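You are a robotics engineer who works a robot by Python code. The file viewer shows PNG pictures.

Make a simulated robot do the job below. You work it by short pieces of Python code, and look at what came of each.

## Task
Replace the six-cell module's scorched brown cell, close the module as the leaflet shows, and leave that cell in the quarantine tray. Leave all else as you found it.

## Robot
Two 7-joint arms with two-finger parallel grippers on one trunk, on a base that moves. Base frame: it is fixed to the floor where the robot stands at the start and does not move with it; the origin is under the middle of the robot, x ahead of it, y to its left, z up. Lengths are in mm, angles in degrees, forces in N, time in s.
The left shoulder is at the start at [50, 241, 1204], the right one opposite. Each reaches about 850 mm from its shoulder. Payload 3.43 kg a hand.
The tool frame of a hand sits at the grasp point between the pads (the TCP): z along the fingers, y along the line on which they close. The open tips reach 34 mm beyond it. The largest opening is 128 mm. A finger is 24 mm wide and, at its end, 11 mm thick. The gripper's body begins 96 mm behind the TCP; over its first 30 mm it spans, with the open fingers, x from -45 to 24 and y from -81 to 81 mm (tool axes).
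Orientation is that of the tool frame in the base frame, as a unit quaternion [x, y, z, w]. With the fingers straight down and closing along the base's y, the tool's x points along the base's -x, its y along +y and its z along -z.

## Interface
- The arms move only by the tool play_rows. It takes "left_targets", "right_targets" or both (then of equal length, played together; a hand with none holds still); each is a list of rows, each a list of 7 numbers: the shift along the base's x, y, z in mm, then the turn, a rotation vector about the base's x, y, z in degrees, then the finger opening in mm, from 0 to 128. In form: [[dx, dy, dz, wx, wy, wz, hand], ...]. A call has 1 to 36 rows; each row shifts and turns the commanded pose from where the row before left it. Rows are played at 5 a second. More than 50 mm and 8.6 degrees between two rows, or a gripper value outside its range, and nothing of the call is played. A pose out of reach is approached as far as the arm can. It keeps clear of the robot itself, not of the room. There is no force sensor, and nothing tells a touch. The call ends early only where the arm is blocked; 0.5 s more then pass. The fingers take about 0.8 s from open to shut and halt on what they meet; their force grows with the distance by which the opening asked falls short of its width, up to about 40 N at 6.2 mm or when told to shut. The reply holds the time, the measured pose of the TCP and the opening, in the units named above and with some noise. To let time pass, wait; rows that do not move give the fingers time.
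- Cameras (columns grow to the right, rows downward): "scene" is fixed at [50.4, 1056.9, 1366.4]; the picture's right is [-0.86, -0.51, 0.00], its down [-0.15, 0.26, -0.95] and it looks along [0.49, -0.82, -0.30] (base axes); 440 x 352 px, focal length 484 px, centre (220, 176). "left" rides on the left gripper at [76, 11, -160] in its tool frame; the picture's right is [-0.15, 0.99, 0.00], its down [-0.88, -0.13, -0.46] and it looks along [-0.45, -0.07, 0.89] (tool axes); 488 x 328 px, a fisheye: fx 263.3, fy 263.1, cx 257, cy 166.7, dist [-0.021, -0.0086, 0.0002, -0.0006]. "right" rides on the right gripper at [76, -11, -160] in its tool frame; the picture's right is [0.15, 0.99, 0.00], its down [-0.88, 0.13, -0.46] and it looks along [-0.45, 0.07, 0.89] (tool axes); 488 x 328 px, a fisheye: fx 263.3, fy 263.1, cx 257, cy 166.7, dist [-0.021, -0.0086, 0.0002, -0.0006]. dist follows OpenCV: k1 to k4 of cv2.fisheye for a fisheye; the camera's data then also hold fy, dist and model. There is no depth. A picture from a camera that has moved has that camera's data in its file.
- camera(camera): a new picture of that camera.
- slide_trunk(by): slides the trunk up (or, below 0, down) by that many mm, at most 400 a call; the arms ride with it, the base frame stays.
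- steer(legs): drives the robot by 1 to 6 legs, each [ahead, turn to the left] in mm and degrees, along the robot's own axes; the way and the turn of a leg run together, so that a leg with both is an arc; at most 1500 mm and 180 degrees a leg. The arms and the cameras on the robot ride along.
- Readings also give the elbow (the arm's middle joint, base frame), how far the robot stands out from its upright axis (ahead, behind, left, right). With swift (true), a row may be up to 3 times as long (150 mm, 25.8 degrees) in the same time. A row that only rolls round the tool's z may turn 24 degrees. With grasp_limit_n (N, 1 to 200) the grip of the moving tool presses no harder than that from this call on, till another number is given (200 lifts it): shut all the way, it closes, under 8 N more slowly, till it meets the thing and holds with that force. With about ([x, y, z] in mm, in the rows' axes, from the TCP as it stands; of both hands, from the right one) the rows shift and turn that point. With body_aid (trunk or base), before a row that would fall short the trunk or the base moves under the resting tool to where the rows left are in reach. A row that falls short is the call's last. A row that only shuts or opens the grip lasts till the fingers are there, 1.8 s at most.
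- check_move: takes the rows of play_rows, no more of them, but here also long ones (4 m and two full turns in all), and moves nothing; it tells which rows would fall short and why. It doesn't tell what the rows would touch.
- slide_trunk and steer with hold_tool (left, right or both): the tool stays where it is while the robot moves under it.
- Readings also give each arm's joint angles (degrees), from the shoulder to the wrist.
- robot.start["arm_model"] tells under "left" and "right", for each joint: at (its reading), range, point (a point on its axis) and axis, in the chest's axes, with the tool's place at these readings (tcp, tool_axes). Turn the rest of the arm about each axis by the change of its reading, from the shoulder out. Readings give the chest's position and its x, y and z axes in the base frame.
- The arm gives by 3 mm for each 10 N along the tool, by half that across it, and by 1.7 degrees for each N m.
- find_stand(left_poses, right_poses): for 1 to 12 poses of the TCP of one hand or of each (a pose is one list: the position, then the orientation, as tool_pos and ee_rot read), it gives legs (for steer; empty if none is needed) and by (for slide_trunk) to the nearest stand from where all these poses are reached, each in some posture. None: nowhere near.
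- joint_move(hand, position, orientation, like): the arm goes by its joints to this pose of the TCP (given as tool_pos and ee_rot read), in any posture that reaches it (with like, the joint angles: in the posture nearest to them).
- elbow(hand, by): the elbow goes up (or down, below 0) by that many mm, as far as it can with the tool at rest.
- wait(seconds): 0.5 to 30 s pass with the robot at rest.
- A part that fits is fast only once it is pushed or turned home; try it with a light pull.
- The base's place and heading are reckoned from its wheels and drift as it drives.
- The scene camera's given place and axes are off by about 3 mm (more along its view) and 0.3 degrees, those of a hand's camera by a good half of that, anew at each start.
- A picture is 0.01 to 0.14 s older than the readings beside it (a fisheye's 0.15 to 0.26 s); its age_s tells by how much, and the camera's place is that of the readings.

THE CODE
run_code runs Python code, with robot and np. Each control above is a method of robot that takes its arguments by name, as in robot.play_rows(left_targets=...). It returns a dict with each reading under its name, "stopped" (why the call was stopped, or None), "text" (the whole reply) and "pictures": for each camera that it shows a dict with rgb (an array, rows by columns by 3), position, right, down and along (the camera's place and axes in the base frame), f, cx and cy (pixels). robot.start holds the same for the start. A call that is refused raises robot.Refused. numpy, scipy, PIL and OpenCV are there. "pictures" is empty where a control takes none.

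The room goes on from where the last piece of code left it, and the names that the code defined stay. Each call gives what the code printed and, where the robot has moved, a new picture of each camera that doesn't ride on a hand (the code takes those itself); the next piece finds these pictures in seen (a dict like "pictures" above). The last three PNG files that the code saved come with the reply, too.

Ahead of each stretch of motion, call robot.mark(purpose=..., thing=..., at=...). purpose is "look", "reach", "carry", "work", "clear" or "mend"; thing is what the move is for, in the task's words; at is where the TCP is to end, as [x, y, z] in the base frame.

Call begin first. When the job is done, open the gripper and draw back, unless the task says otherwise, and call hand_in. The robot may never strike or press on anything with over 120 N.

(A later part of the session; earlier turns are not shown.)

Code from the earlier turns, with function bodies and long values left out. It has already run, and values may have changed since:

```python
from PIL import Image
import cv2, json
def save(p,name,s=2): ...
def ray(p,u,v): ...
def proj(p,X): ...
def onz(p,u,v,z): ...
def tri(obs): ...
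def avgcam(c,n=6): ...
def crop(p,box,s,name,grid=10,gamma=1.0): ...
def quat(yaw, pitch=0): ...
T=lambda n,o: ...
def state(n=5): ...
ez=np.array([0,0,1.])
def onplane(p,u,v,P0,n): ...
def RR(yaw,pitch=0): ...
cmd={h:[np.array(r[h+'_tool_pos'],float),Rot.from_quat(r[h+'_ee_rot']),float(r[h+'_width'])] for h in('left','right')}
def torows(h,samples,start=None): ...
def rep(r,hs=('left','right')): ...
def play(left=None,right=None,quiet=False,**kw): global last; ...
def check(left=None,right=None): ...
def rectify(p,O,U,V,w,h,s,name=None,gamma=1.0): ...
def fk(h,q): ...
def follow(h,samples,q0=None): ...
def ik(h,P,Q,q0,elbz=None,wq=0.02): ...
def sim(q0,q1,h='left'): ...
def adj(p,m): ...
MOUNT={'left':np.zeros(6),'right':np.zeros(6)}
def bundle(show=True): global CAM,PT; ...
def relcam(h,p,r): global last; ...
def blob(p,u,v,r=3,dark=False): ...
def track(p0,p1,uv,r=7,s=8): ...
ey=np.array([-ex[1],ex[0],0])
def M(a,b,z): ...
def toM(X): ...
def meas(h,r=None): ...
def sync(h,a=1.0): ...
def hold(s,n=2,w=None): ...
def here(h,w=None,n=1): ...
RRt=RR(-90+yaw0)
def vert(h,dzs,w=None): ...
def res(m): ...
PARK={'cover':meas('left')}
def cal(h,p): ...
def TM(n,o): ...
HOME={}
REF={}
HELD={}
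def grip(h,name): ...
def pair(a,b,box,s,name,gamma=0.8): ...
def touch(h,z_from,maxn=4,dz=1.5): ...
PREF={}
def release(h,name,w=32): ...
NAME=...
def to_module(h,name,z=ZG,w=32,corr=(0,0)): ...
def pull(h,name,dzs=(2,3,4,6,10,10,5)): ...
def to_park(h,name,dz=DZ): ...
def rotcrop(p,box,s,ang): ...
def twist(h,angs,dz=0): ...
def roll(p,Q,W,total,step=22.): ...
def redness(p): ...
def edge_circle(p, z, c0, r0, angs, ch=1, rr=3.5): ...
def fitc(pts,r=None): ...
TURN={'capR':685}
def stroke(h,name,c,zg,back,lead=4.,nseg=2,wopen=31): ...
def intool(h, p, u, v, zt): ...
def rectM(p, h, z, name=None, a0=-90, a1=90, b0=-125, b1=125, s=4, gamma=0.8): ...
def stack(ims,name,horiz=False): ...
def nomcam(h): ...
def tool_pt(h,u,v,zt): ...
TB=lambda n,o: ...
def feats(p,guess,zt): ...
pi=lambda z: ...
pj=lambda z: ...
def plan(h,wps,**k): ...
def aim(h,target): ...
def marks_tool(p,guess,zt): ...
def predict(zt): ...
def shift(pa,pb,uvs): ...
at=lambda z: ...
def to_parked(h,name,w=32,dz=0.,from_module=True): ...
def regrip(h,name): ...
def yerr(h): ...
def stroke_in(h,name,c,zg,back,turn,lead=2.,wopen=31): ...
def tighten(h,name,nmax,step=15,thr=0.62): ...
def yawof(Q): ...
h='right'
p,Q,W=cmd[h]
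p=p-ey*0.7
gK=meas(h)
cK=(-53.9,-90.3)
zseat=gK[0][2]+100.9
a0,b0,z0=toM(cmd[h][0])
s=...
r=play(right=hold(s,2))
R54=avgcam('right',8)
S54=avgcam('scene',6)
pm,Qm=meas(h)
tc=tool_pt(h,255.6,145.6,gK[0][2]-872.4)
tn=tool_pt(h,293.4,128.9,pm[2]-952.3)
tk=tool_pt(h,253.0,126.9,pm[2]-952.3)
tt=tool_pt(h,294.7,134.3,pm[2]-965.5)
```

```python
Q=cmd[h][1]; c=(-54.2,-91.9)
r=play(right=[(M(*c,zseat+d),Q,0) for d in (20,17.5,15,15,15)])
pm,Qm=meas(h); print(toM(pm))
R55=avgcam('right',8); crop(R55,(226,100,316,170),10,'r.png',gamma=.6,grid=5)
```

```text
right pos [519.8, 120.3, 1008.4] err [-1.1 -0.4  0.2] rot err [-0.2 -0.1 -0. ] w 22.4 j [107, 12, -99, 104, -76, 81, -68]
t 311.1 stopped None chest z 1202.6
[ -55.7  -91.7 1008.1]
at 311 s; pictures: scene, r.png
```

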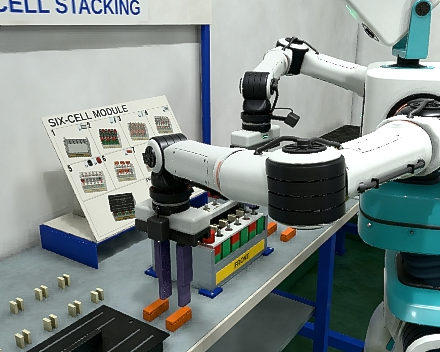

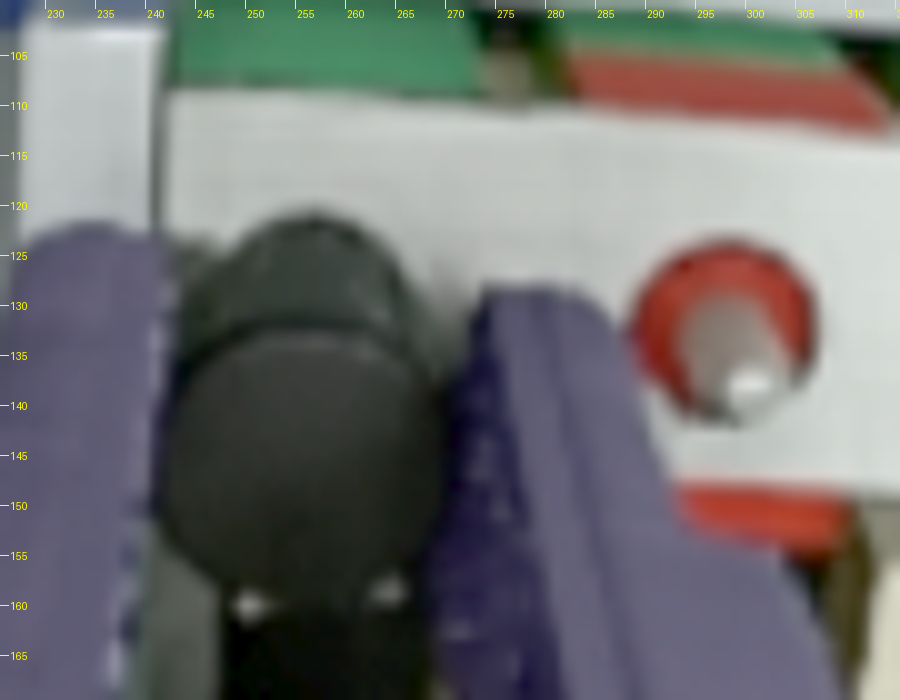

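```python
for t in (tc,tool_pt(h,297.9,132.6,pm[2]-952.3),tool_pt(h,256.5,130.0,pm[2]-952.3)): print(t.round(2), toM(pm+Qm.apply(t)))
r=play(right=[(M(*c,zseat+d),Q,0) for d in (13,11,9,7,5,3,1.5)])
pm,Qm=meas(h); print(toM(pm), pm[2]-zseat)
R56=avgcam('right',8); crop(R56,(226,100,316,170),10,'r.png',gamma=.6,grid=5)
```

```text
[ 1.16 -0.63 19.9 ] [-56.9 -92.3 988.2]
[ 4.09 36.18 55.78] [-56.6 -55.5 952.2]
[ 0.93  0.07 55.78] [-56.5 -91.8 952.3]
right pos [520.1, 122.5, 997.7] err [-0.8  1.8  3. ] rot err [-0.1 -0.2 -0.1] w 22.4 j [106, 12, -101, 104, -76, 79, -68]
t 312.8 stopped None chest z 1202.7
[-55.2 -90.2 997.5] 4.254189502422719
at 313 s; pictures: scene, r.png
```

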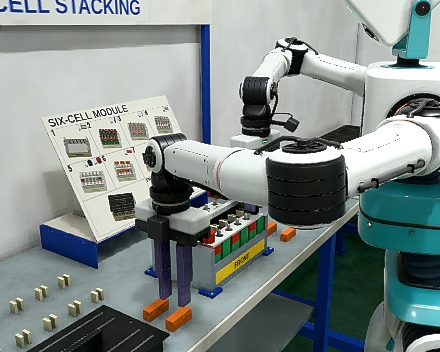

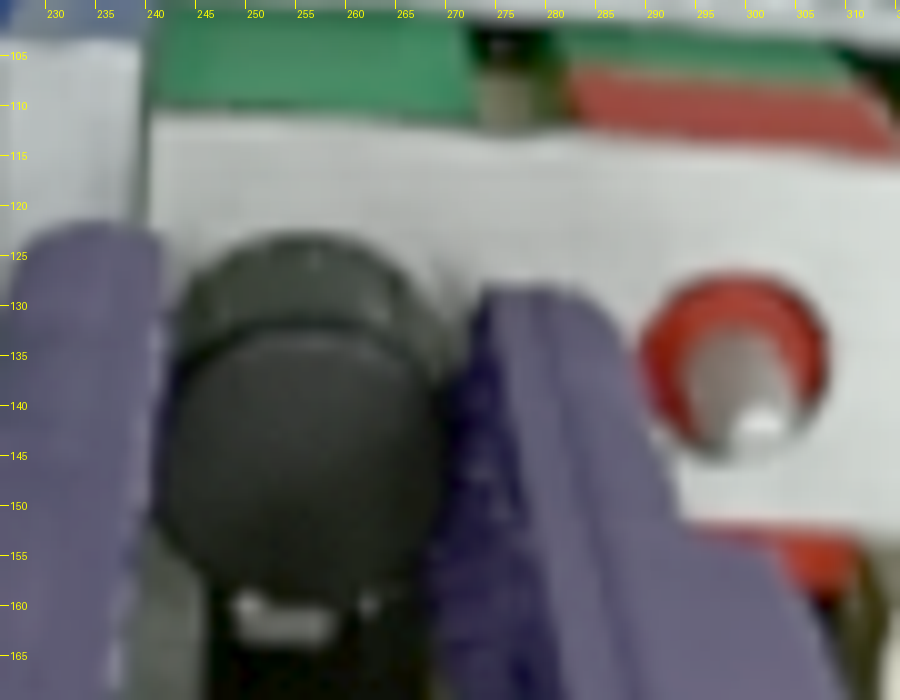

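```python
cK=(-54.3,-90.6); TURN['capK']=0
robot.mark(purpose='work',thing='black terminal cap',at=M(*cK,zseat).round().tolist())
p=M(*cK,zseat+1.5); z0=meas(h)[0][2]
s=roll(p,Q,0,-226,23.5); check(right=s)
r=play(right=s); TURN['capK']+=226
print(toM(meas(h)[0]), meas(h)[0][2]-z0, yerr(h))
R57=avgcam('right',6); pair(HELD['capK'],R57,(225,110,285,170),9,'r.png',gamma=.5)
```

```text
every row is in reach
right pos [521.5, 121.2, 996.3] err [ 0.6 -0.8  1.6] rot err [-0.  -0.3 -0.2] w 22.4 j [129, 2, -124, 104, -53, 56, 146]
t 315.4 stopped None chest z 1202.5
[-53.5 -91.3 996.5] -0.9583337253819764 -0.09
at 315 s; pictures: scene, r.png
```

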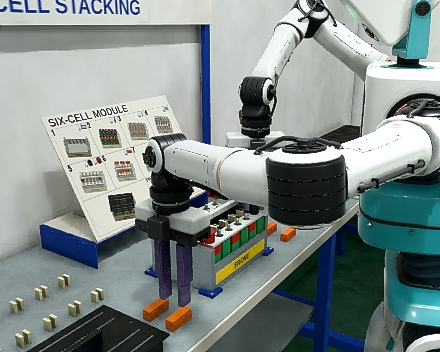

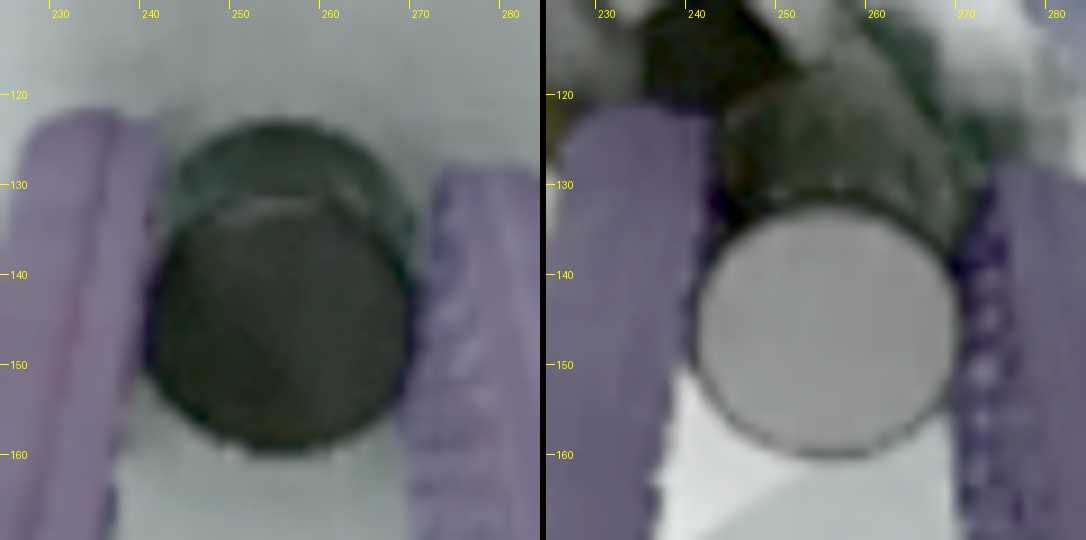

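```python
cK=(-54.2,-90.5)
stroke_in('right','capK',cK,996.2,back=305,turn=305)
g1=REF['g']
stroke_in('right','capK',cK,995.8,back=305,turn=305)
pair(g1,REF['g'],(225,110,285,170),9,'r.png',gamma=.5)
```

```text
open [-54.5 -91.1 996.2] 0.22 grip [-54.5 -90.8 996.1] 22.9 -146.2
  531 [-52.9 -91.1 994.7] dz -1.5 yaw err 0.21 22.9 147.2 None
 open [-55.2 -90.7 995.4] 0.32 grip [-54.2 -91.4 995.1] 22.6 -145.9
  836 [-53.6 -91.8 993.2] dz -1.9 yaw err -0.0 22.6 148.7 None
at 333 s; pictures: scene, r.png
```

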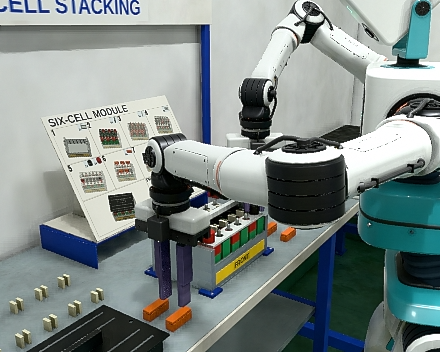

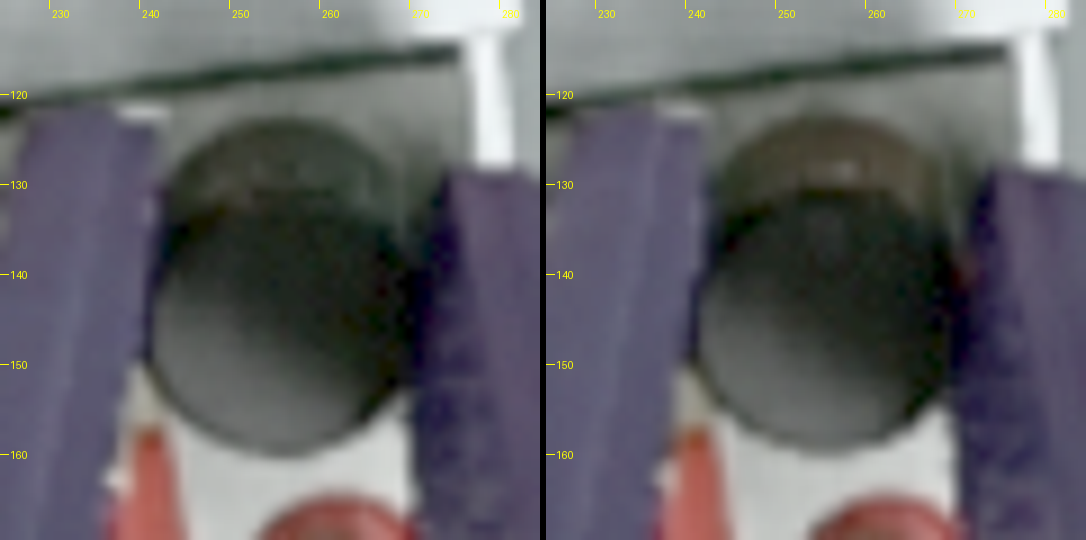

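```python
stroke_in('right','capK',cK,995.6,back=305,turn=215)
tighten('right','capK',5)
```

```text
open [-55.  -91.3 995.6] 0.1 grip [-54.9 -90.9 995.4] 23.0 -146.0
  1051 [-53.3 -90.1 995.7] dz 0.3 yaw err 0.1 23.0 64.4 None
1066 0.05 [-53.5 -90.3 995.4] 23.0 79.0 None
1081 0.34 [-53.6 -90.4 995.5] 23.0 93.6 None
1096 0.73 [-53.4 -90.5 995.6] 23.0 107.5 None
at 343 s; pictures: scene
```

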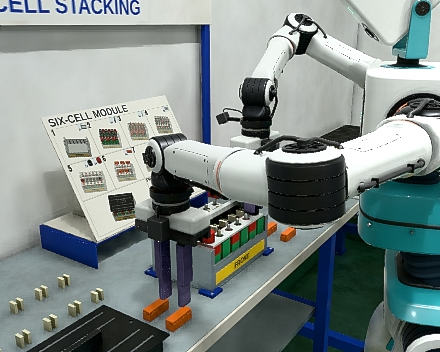

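```python
tighten('right','capK',1,step=10)
print(yawof(cmd['right'][1]))
```

```text
1106 0.91 [-55.  -90.1 995.2] 23.0 116.8 None
160.5
at 344 s; pictures: scene
```

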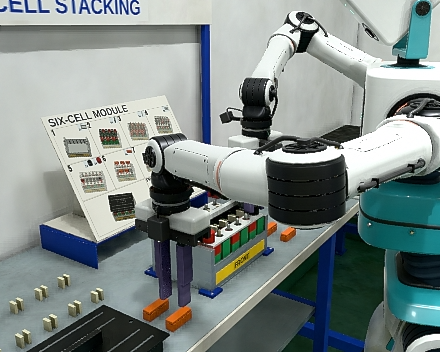

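```python
h='right'
p,Q,W=cmd[h]; a0,b0,z0=toM(p); a,b,z=toM(PARK['FR'][0])
robot.mark(purpose='clear',thing='black terminal cap',at=(p+ez*32).round().tolist())
r=play(right=[(p,Q,32),(p,Q,32),(p+ez*10,Q,32)],quiet=True)
robot.mark(purpose='reach',thing=NAME['FR'],at=M(a,b,z).round().tolist())
s=plan(h,[(p+ez*31,None,32),(M(-70,-160,1028),RR(-140)),(M(a,b+2,965),RR(-100)),(M(a,b,z+22),RRt)],step=36,rstep=8.4)
print([toM(x[0]).tolist() for x in s])
r=play(right=hold(s,1),quiet=True)
P1,Q1=aim(h,PARK['FR']); P1=0.5*(P1+M(a,b,z)); P1[2]=z+0.5
r=play(right=[(P1+ez*d,RRt,32) for d in (12,5,1,0,0,0)])
print(toM(meas(h)[0]),toM(PARK['FR'][0]))
pb=avgcam(h,4); pair(PREF['FR'],pb,(207,80,307,220),5,'r.png')
```

```text
[[-54.2, -90.5, 1023.6], [-54.6, -92.5, 1025.6], [-56.0, -98.9, 1026.5], [-58.1, -108.4, 1027.2], [-60.7, -120.1, 1027.6], [-63.6, -133.0, 1027.8], [-66.6, -145.8, 1028.0], [-69.4, -157.6, 1028.0], [-72.4, -169.1, 1025.8], [-76.4, -182.7, 1017.4], [-80.4, -196.3, 1003.7], [-83.5, -207.3, 986.3], [-84.9, -213.2, 966.4], [-84.9, -215.1, 934.7], [-84.9, -215.4, 914.2]]
right pos [483.5, -1.0, 892.0] err [-0.4 -0.8 -0.7] rot err [-0.1  0.1 -0.2] w 31.9 j [103, 27, -120, 129, -95, 64, 27]
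t 349.5 stopped None chest z 1203.5
[ -85.3 -215.2  892.4] [ -84.9 -215.4  892.2]
at 350 s; pictures: scene, r.png
```

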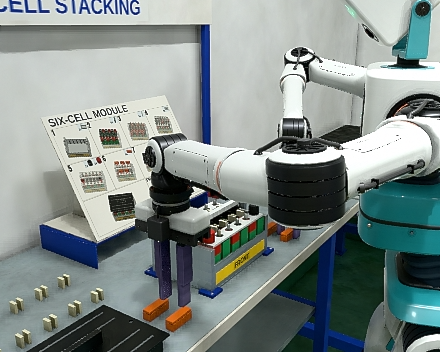

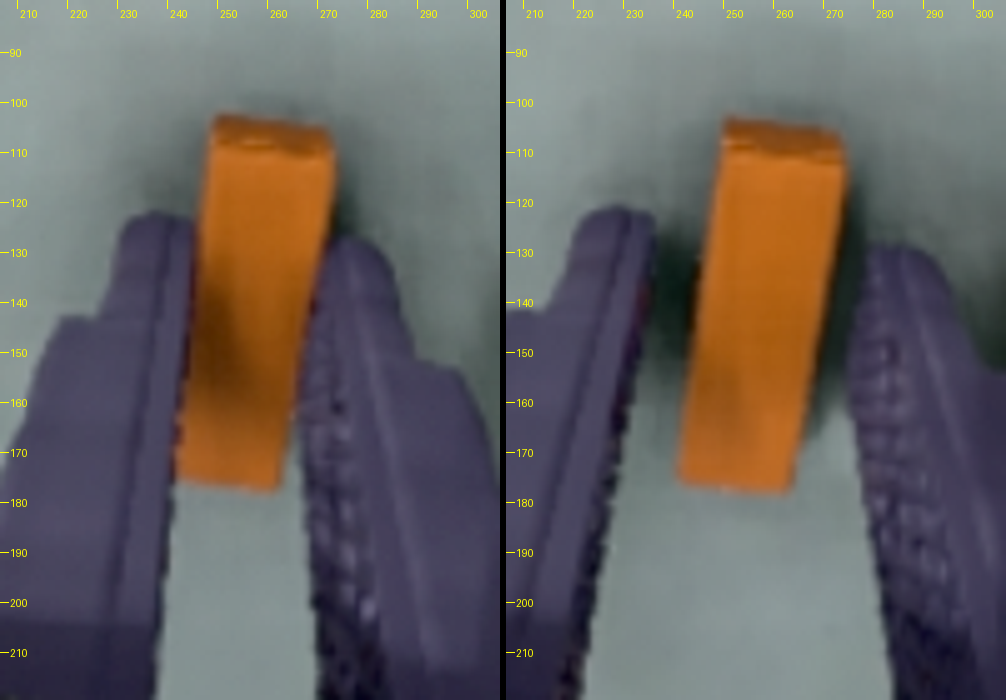

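```python
def over(h,name,up=20,dab=(0,0)):
    a0,b0,z0=toM(cmd[h][0]); a,b,z=toM(HOME[name][0]); sg=np.sign(b0); a+=dab[0]; b+=dab[1]
    robot.mark(purpose='carry',thing=NAME[name],at=M(a,b,z).round().tolist())
    s=plan(h,[(M(a0,b0,z0+30),None,0),(M(a0+(a-a0)*.25,b0-sg*12,990),),(M(a0+(a-a0)*.8,sg*158,1033),),(M(a,b+sg*14,1033),),(M(a,b,z+up+4),),(M(a,b,z+up),)],step=36,rstep=8)
    print([toM(x[0]).round().tolist() for x in s])
    r=play(**{h:hold(s,2)},quiet=True); print(name,'over',toM(meas(h)[0]),'home',toM(HOME[name][0]),r['stopped'])
    return avgcam(h,6)
g=regrip('right','FR')
po=over('right','FR')
pair(REF['FR'],po,(187,40,327,240),4,'r.png')
```

```text
FR regripped 17.0 [ -85.2 -215.   892.4]
[[-84.0, -215.0, 909.0], [-84.0, -214.0, 942.0], [-80.0, -207.0, 976.0], [-74.0, -196.0, 1004.0], [-64.0, -171.0, 1029.0], [-59.0, -142.0, 1033.0], [-56.0, -107.0, 1033.0], [-55.0, -72.0, 1033.0], [-55.0, -43.0, 1029.0], [-55.0, -37.0, 1013.0]]
FR over [ -56.8  -35.6 1012.9] home [-54.9 -36.7 993.1] None
at 353 s; pictures: scene, r.png
```

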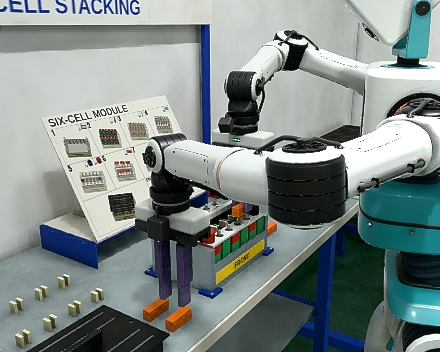

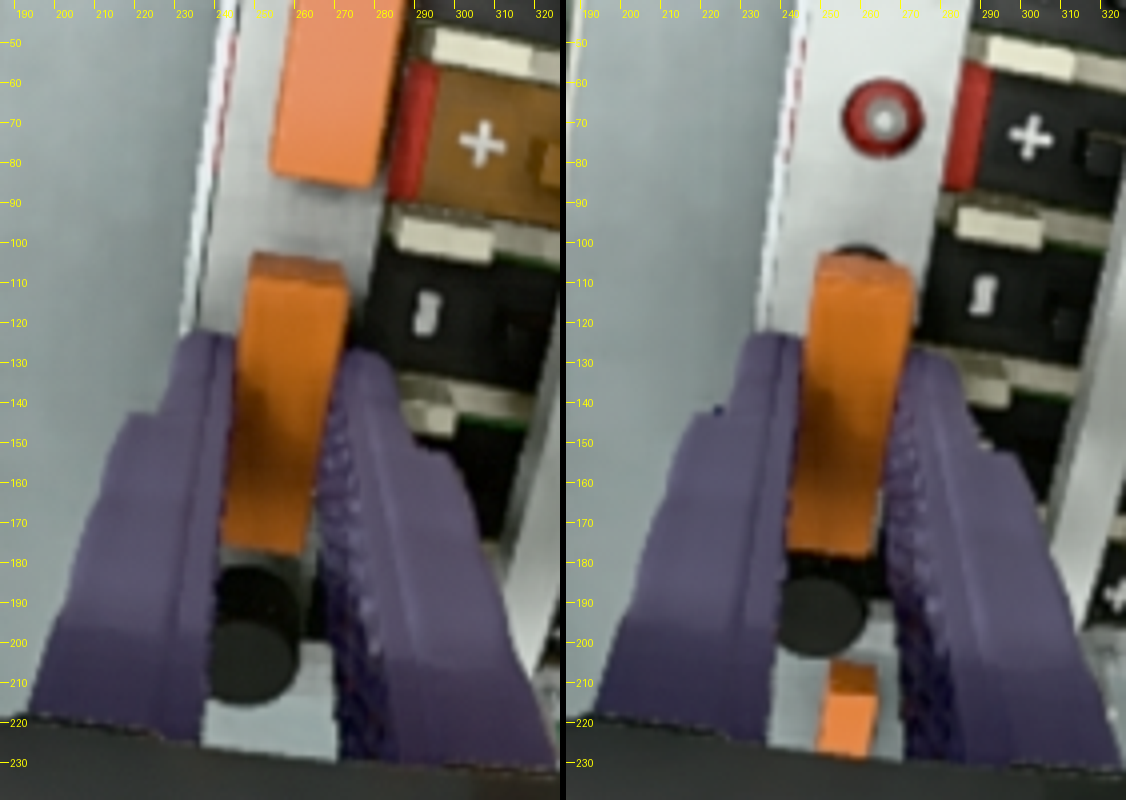

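```python
def toolrect(h,p,zt,x0,x1,y0,y1,s=3):
    """picture of the plane at tool depth zt, in tool x (rows, from x1 down) and y (cols)"""
    q=adj(nomcam(h),MOUNT[h])
    X,Y=np.meshgrid(np.arange(x1,x0,-1/s),np.arange(y0,y1,1/s),indexing='ij')
    uv=proj(q,np.stack([X,Y,np.full_like(X,zt)],-1)).astype(np.float32)
    return cv2.remap(p['rgb'],uv[...,0],uv[...,1],cv2.INTER_CUBIC)
def match(A,B,m):
    A=cv2.GaussianBlur(A.astype(np.float32).mean(2),(0,0),1.5); B=cv2.GaussianBlur(B.astype(np.float32).mean(2),(0,0),1.5)
    R=cv2.matchTemplate(B,A,cv2.TM_CCOEFF_NORMED); i,j=np.unravel_index(R.argmax(),R.shape)
    f=lambda a,b,c:0.5*(a-c)/(a-2*b+c)
    di=f(*R[i-1:i+2,j]) if 0<i<R.shape[0]-1 else 0; dj=f(*R[i,j-1:j+2]) if 0<j<R.shape[1]-1 else 0
    return i+di-m,j+dj-m,R.max()
def toff(h,pa,za,pb,zb,x,y,rx=7,ry=7,m=5,s=3):
    """tool-frame shift of the patch round tool (x,y) from picture pa (depth za) to pb (depth zb)"""
    A=toolrect(h,pa,za,x-rx,x+rx,y-ry,y+ry,s); B=toolrect(h,pb,zb,x-rx-m,x+rx+m,y-ry-m,y+ry+m,s)
    di,dj,c=match(A,B,m*s); return np.array([-di/s,dj/s,c]).round(2)
h='right'; name='FR'; pm,Qm=meas(h); zh=HOME[name][0][2]
A=toolrect(h,REF[name],zh-948,-70,80,-40,130,4); B=toolrect(h,po,pm[2]-948,-70,80,-40,130,4)
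Image.fromarray(np.hstack([A,B])).save('r.png')
t=tool_pt(h,293,117.5,zh-948); print(t, toff(h,REF[name],zh-948,po,pm[2]-948,t[0],t[1],8,6))
print('bar',toff(h,REF[name],zh-973.3,po,zh-973.3,24,0,6,6),toff(h,REF[name],zh-973.3,po,zh-973.3,-26,0,5,5))
```

```text
[19.83861859 27.22912961 45.11873821] [-1.53  0.84  0.98]
bar [ 3.06 -1.88  0.66] [0.67 4.48 0.87]
at 353 s; pictures: r.png
```

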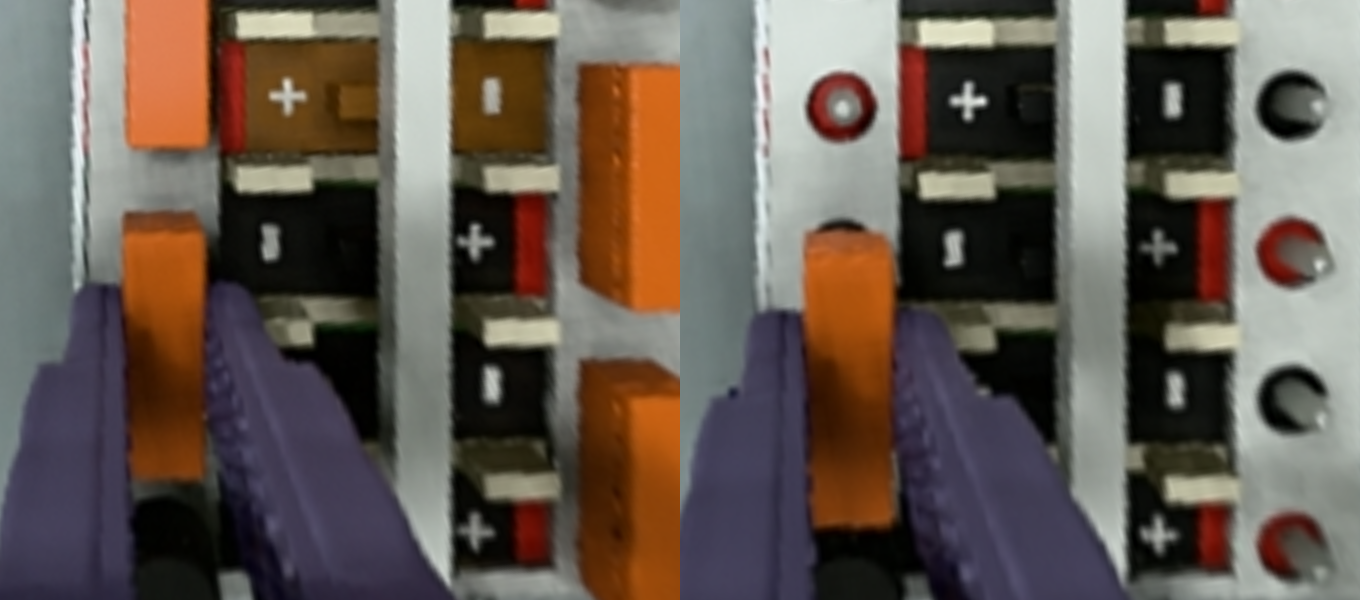

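```python
def barend(p):
    a=p['rgb'].astype(float); o=(a[...,0]-a[...,2])
    out=[]
    col=o[150:200,247:257].mean(1) if True else None
    top=np.median(col[8:16]); i=np.argmax(col<top*0.5) ; v=150+i-1+(col[i-1]-top*.5)/(col[i-1]-col[i])
    return round(v,2)
print(barend(REF['FR']),barend(po),barend(HELD['FR']))
def down(h,name,c,ds):
    z=HOME[name][0][2]; Q=cmd[h][1]
    r=play(**{h:[(M(*c,z+d),Q,0) for d in ds]},quiet=True); pm=meas(h)[0]
    print(name,'cmd',c,ds[-1],'meas',toM(pm)[:2],'above home',round(pm[2]-z,1),'z err',round(pm[2]-cmd[h][0][2],1),r[h+'_width'],r['stopped']); return pm
pm=down(h,name,(-54.6,-37.2),(18,16,14.5,14.5,14.5))
po=avgcam(h,6); print(toff(h,REF[name],zh-948,po,pm[2]-948,19.8,27.2,8,6))
```

```text
177.64 178.34 177.47
FR cmd (-54.6, -37.2) 14.5 meas [-56.3 -36.6] above home 13.9 z err -0.6 17.0 None
[0.09 0.89 0.99]
at 354 s; pictures: scene
```

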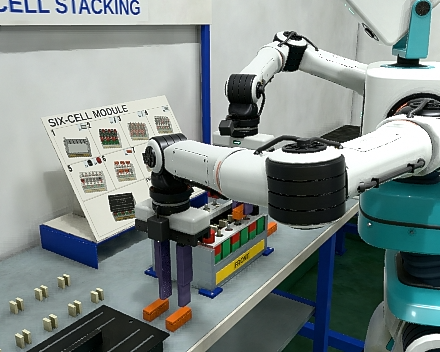

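```python
c=(-54.0,-37.1)
pm=down(h,name,c,(12.5,10,7.5,5,2.5,0,-2,-2))
po=avgcam(h,6); print(toff(h,REF[name],zh-948,po,pm[2]-948,19.8,27.2,8,6), barend(po))
pair(REF['FR'],po,(207,80,307,220),5,'r.png')
```

```text
FR cmd (-54.0, -37.1) -2 meas [-54.9 -37. ] above home 1.2 z err 3.2 17.0 None
[-0.28 -0.05  0.99] 178.36
at 356 s; pictures: scene, r.png
```

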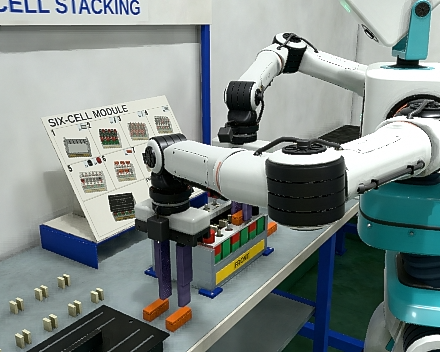

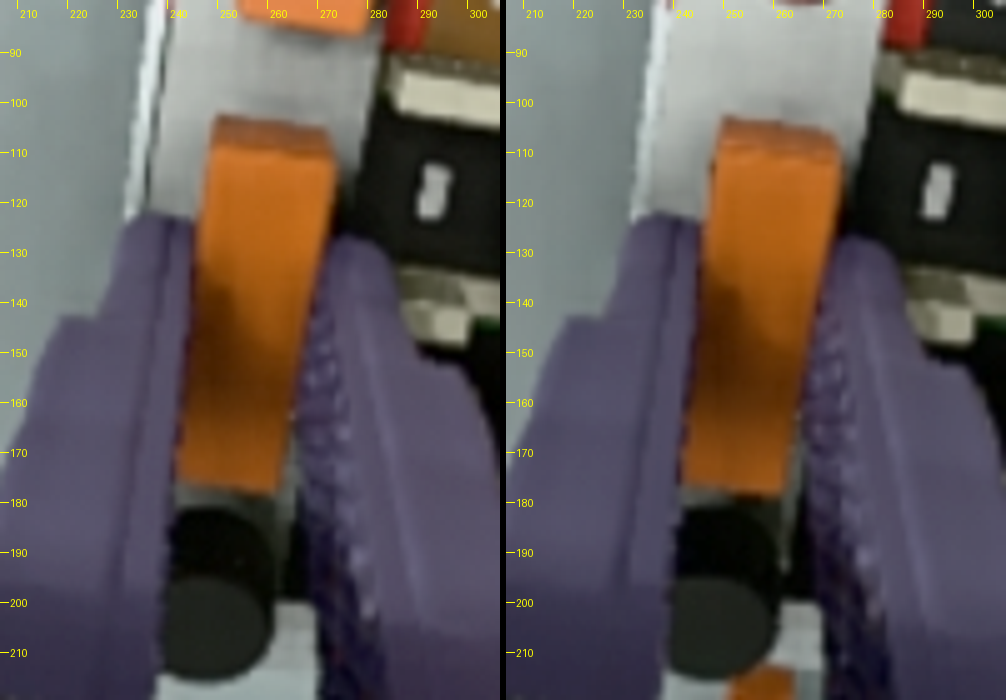

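```python
robot.mark(purpose='work',thing=NAME[name],at=HOME[name][0].round().tolist())
pm=down(h,name,c,(-4.5,-7,-8.5,-8.5))
pp=avgcam(h,6); print(toff(h,REF[name],zh-948,pp,pm[2]-948,19.8,27.2,8,6), barend(pp))
pm=down(h,name,c,(-4,0,2,3.5,3.5))
pq=avgcam(h,6); print(toff(h,REF[name],zh-948,pq,pm[2]-948,19.8,27.2,8,6), barend(pq))
pair(pp,pq,(207,80,307,220),5,'r.png')
```

```text
FR cmd (-54.0, -37.1) -8.5 meas [-55.  -36.8] above home 0.6 z err 9.1 17.0 None
[-0.59 -0.48  0.98] 178.27
FR cmd (-54.0, -37.1) 3.5 meas [-55. -37.] above home 0.1 z err -3.4 17.0 None
[-0.45 -0.59  0.99] 178.28
at 358 s; pictures: scene, r.png
```

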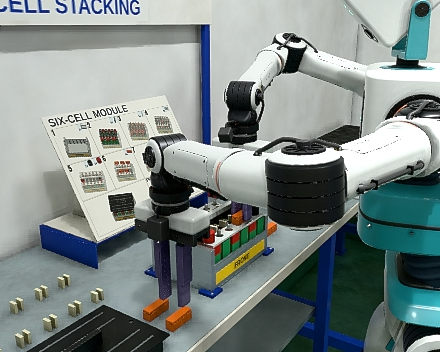

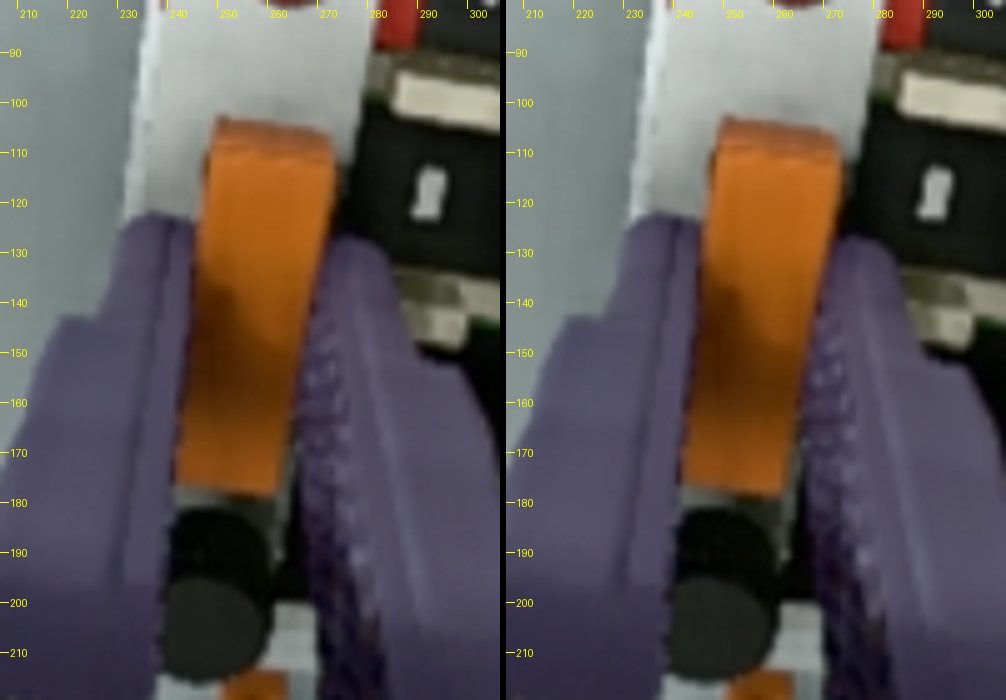

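```python
def let_go(h,name,w=30):
    p,Q,W=cmd[h]; pm=meas(h)[0]; p1=np.array([p[0],p[1],pm[2]+0.5])
    robot.mark(purpose='clear',thing=NAME[name],at=(p1+ez*32).round().tolist())
    play(**{h:[(p1,Q,0),(p1,Q,w),(p1,Q,w),(p1+ez*8,Q,w)]},quiet=True)
let_go('right','FR')
name='BM'
pb=to_parked('right',name,w=32,dz=-0.5)
print(barend(PREF[name]),barend(pb),barend(REF[name]))
pair(PREF[name],pb,(207,80,307,220),5,'r.png')
```

```text
BM at [ -29.9 -215.   892.9] parked [ -29.6 -215.   893.3] None
176.37 177.06 176.48
at 363 s; pictures: scene, r.png
```

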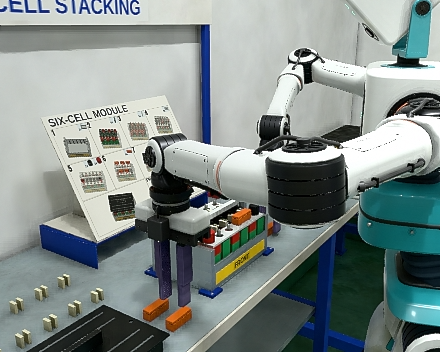

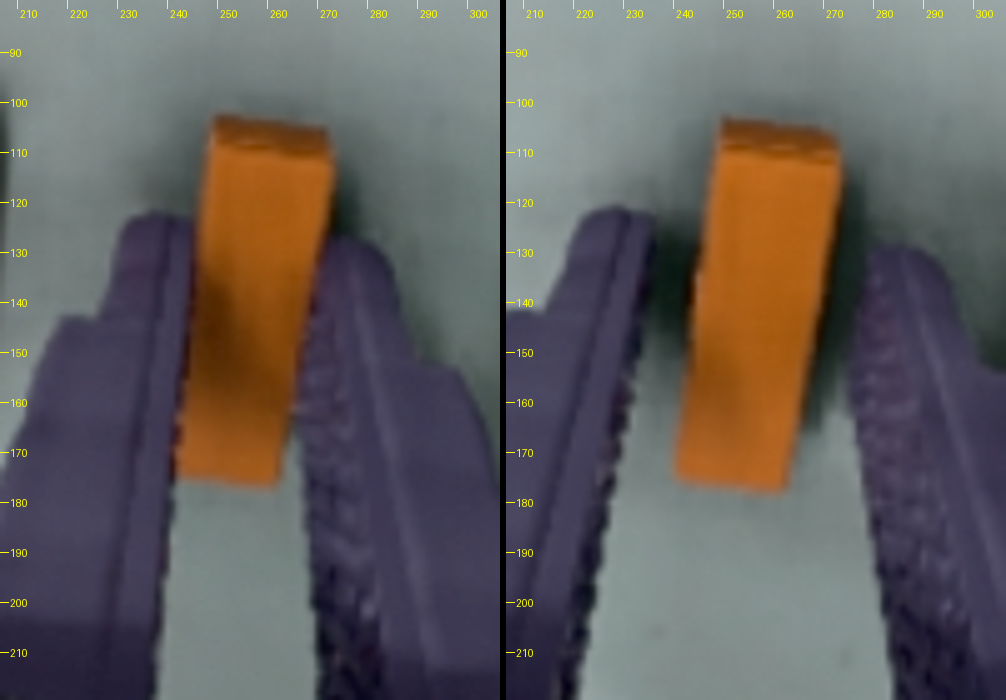

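```python
g=regrip('right',name)
po=over('right',name,up=18,dab=(0.3,-0.5))
pm,Qm=meas(h); zh=HOME[name][0][2]
A=toolrect(h,REF[name],zh-948,-70,80,-130,40,4); B=toolrect(h,po,pm[2]-948,-70,80,-130,40,4)
Image.fromarray(np.hstack([A,B])).save('r.png')
print(barend(po))
for xy in [(55,-27),(19,-27),(55,-82),(-17,-82)]: print(xy,toff(h,REF[name],zh-948,po,pm[2]-948,*xy,8,7))
```

```text
BM regripped 17.1 [ -29.9 -215.   892.8]
[[-29.0, -215.0, 911.0], [-26.0, -214.0, 946.0], [-13.0, -207.0, 979.0], [4.0, -195.0, 1006.0], [29.0, -174.0, 1028.0], [42.0, -149.0, 1033.0], [49.0, -115.0, 1033.0], [53.0, -76.0, 1033.0], [56.0, -39.0, 1033.0], [57.0, -9.0, 1030.0], [57.0, -1.0, 1013.0]]
BM over [  55.8   -1.9 1012.7] home [ 56.3  -0.8 995.3] None
177.89
(55, -27) [ 2.17 -0.32  0.99]
(19, -27) [ 2.93 -0.71  0.98]
(55, -82) [1.84 0.06 0.99]
(-17, -82) [2.68 0.34 1.  ]
at 367 s; pictures: scene, r.png
```

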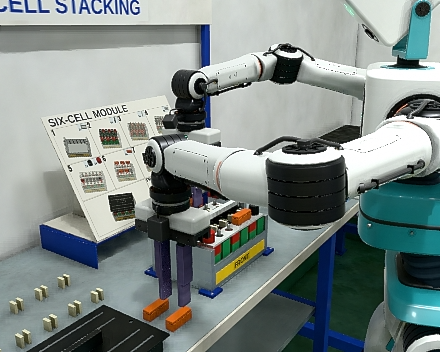

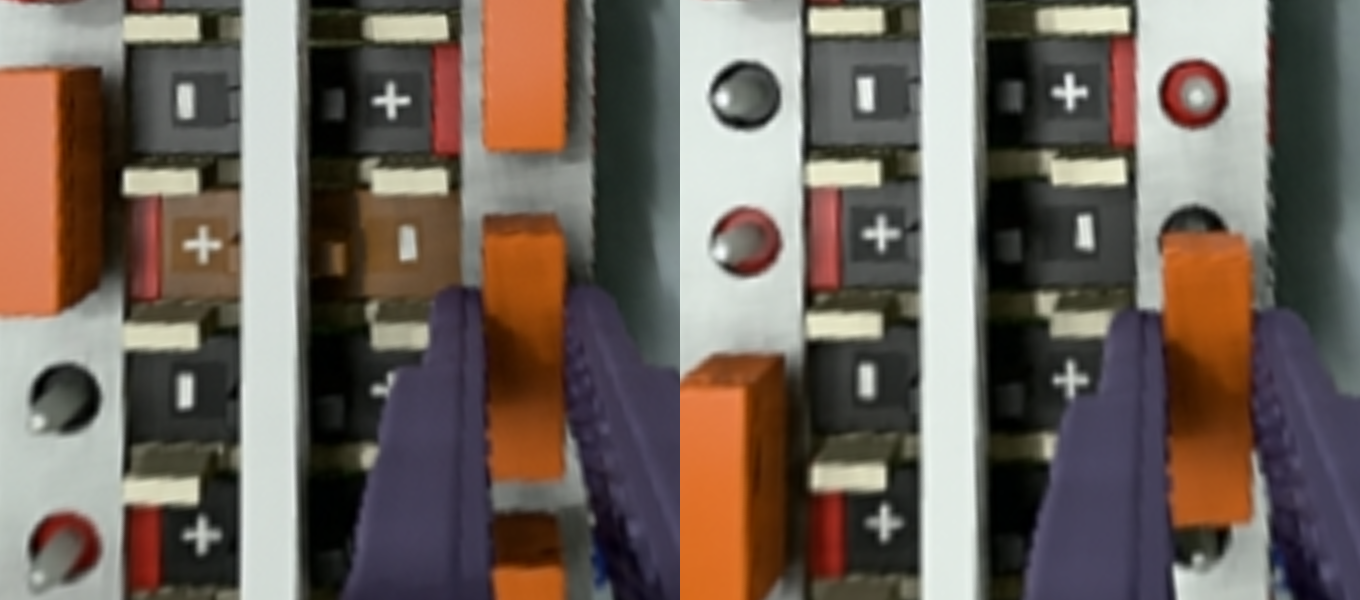

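```python
c0=toM(cmd[h][0])[:2]; c=(c0[0]-0.1,c0[1]+2.2)
pm=down(h,name,c,(16.5,15,14,14,14))
po=avgcam(h,6)
for xy in [(55,-27),(19,-27),(55,-82),(-17,-82)]: print(xy,toff(h,REF[name],zh-948,po,pm[2]-948,*xy,8,7))
```

```text
BM cmd (np.float64(56.5), np.float64(0.9000000000000001)) 14 meas [56.8  0.2] above home 13.6 z err -0.4 17.1 None
(55, -27) [-0.72 -0.28  0.99]
(19, -27) [-0.06 -0.66  0.97]
(55, -82) [-1.04 -0.11  0.99]
(-17, -82) [-0.72  0.06  1.  ]
at 368 s; pictures: scene
```

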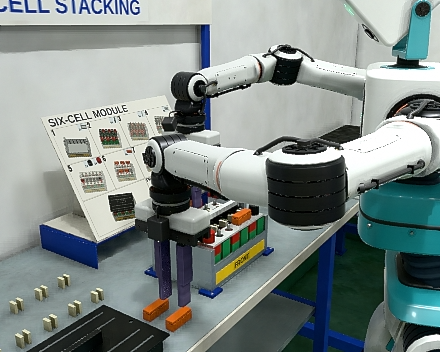

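```python
c=(56.3,0.7)
pm=down(h,name,c,(12,9.5,7,4.5,2,-0.5,-3,-3))
po=avgcam(h,6); print([toff(h,REF[name],zh-948,po,pm[2]-948,*xy,8,7) for xy in [(55,-27),(19,-27),(-17,-82)]], barend(po))
pair(REF[name],po,(207,80,307,220),5,'r.png')
```

```text
BM cmd (56.3, 0.7) -3 meas [56.4 -0.2] above home -1.2 z err 1.8 17.1 None
[array([-0.43, -0.14,  0.98]), array([ 0.17, -0.6 ,  0.98]), array([-0.4 ,  0.36,  1.  ])] 177.24
at 370 s; pictures: scene, r.png
```

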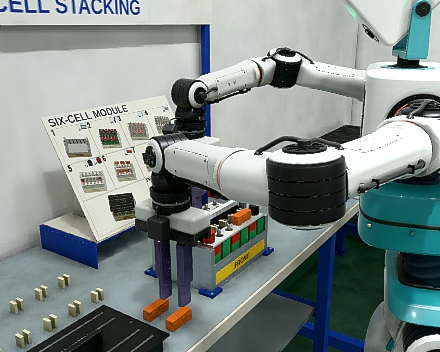

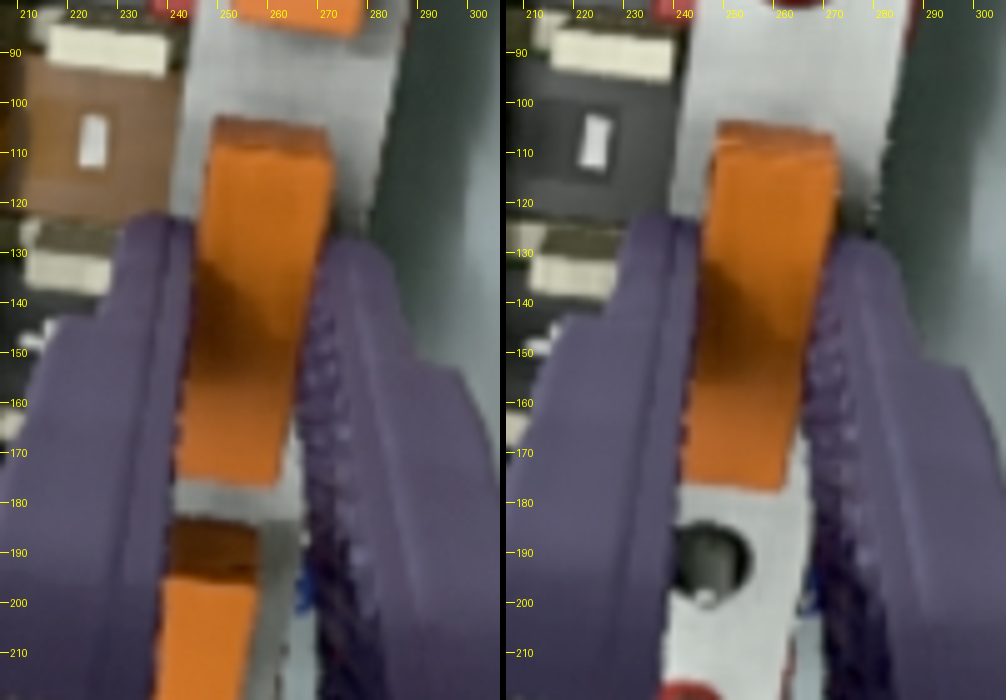

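```python
def press_pull(h,name,c,d0,push=9.,pull=3.3):
    robot.mark(purpose='work',thing=NAME[name],at=HOME[name][0].round().tolist())
    pm=down(h,name,c,(d0-push*.5,d0-push*.8,d0-push,d0-push)); pp=avgcam(h,4); d1=pm[2]-HOME[name][0][2]
    pm=down(h,name,c,(d1-4.5,d1-.5,d1+pull*.55,d1+pull,d1+pull)); pq=avgcam(h,4)
    return pp,pq
pp,pq=press_pull(h,name,c,-1.5)
print(barend(pp),barend(pq))
pair(pp,pq,(207,80,307,220),5,'r.png')
```

```text
BM cmd (56.3, 0.7) -10.5 meas [56.6  0.2] above home -1.0 z err 9.5 17.1 None
BM cmd (56.3, 0.7) 2.2927354285025556 meas [56.5  0.3] above home -1.0 z err -3.3 17.1 None
177.24 177.24
at 372 s; pictures: scene, r.png
```

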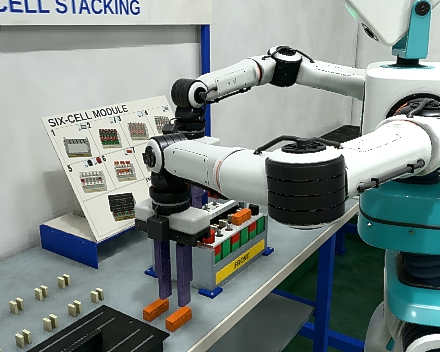

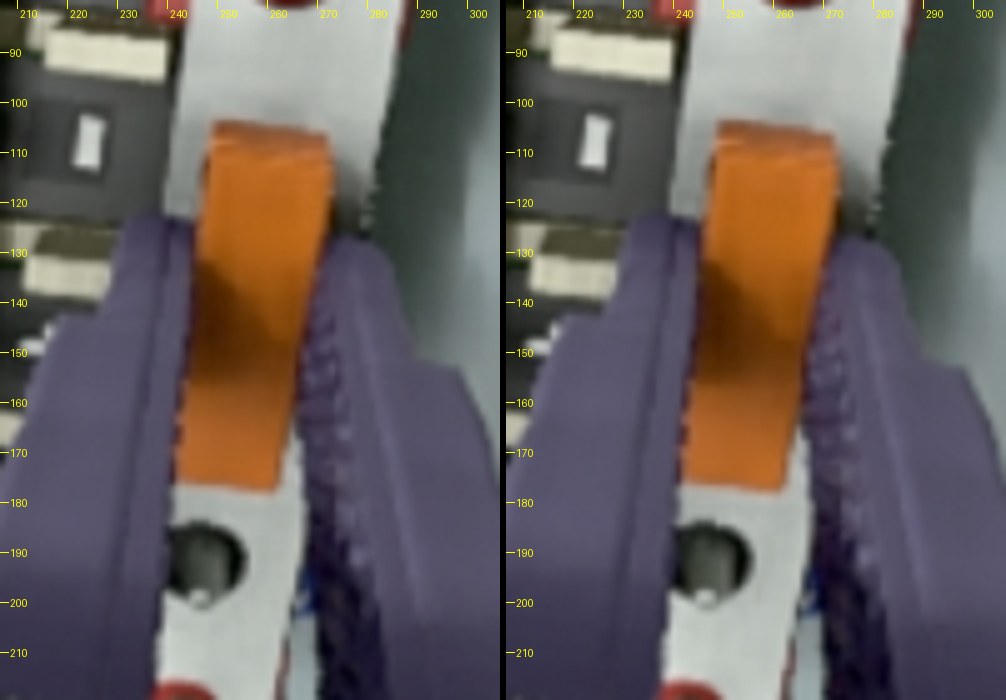

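```python
let_go('right','BM')
name='BR'
pb=to_parked('right',name,w=32,dz=-0.3)
print(barend(PREF[name]),barend(pb),barend(REF[name]))
pair(PREF[name],pb,(207,80,307,220),5,'r.png')
```

```text
BR at [  24.6 -215.2  892.8] parked [  25.3 -214.8  892.8] None
176.72 176.45 176.6
at 378 s; pictures: scene, r.png
```

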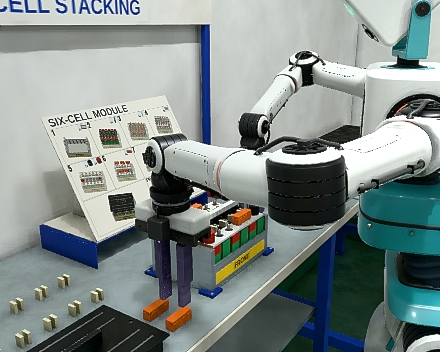

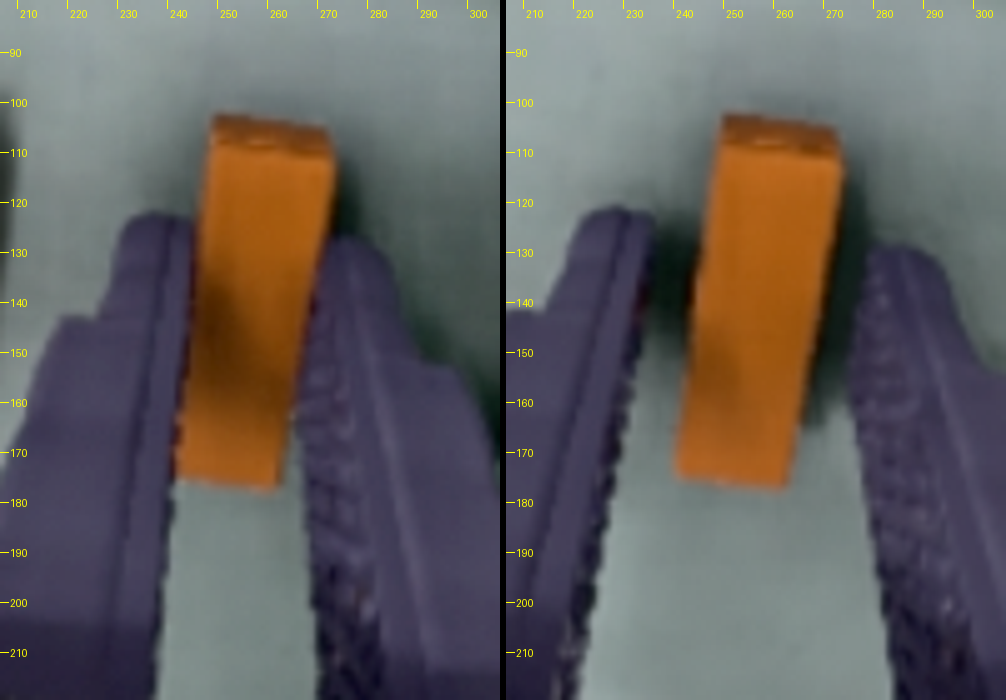

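```python
g=regrip('right',name)
po=over('right',name,up=17,dab=(0.4,0.8))
pm,Qm=meas(h); zh=HOME[name][0][2]
A=toolrect(h,REF[name],zh-948,-70,80,-130,40,4); B=toolrect(h,po,pm[2]-948,-70,80,-130,40,4)
Image.fromarray(np.hstack([A,B])).save('r.png')
print(barend(po))
for xy in [(55,-27),(19,-27),(55,-82),(-17,-82)]: print(xy,toff(h,REF[name],zh-948,po,pm[2]-948,*xy,8,7))
```

```text
BR regripped 17.3 [  24.5 -215.3  892.8]
[[26.0, -215.0, 910.0], [26.0, -214.0, 943.0], [31.0, -208.0, 976.0], [37.0, -196.0, 1004.0], [47.0, -171.0, 1029.0], [52.0, -142.0, 1033.0], [56.0, -106.0, 1033.0], [56.0, -78.0, 1027.0], [56.0, -72.0, 1011.0]]
BR over [  55.6  -73.1 1009. ] home [ 55.9 -72.9 993.7] None
176.43
(55, -27) [ 1.28 -0.19  0.97]
(19, -27) [1.56 0.09 0.99]
(55, -82) [1.23 0.2  0.99]
(-17, -82) [1.79 0.68 1.  ]
at 381 s; pictures: scene, r.png
```

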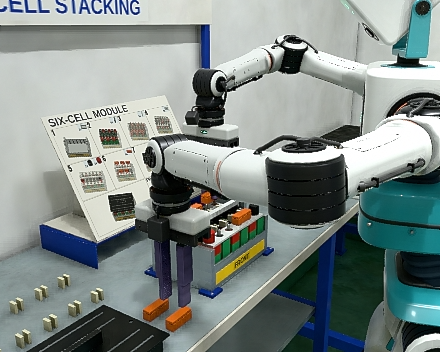

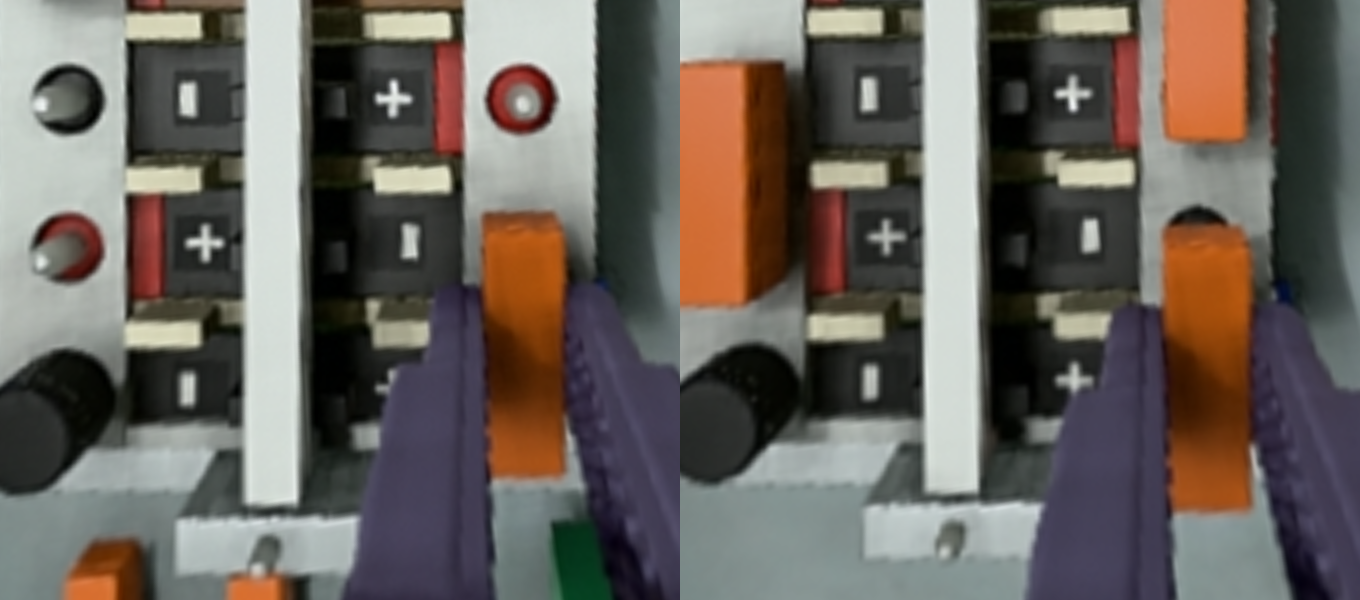

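```python
c=(56.0,-71.3)
pm=down(h,name,c,(15.5,14,12,9.5,7,4.5,2,-0.5,-2.5,-2.5))
po=avgcam(h,6); print([toff(h,REF[name],zh-948,po,pm[2]-948,*xy,8,7) for xy in [(55,-27),(19,-27),(-17,-82)]], barend(po))
pair(REF[name],po,(207,80,307,220),5,'r.png')
```

```text
BR cmd (56.0, -71.3) -2.5 meas [ 55.4 -72.8] above home -0.3 z err 2.2 17.3 None
[array([-0.13, -0.68,  0.99]), array([-0.03, -0.4 ,  0.99]), array([0.23, 0.18, 0.99])] 176.57
at 383 s; pictures: scene, r.png
```

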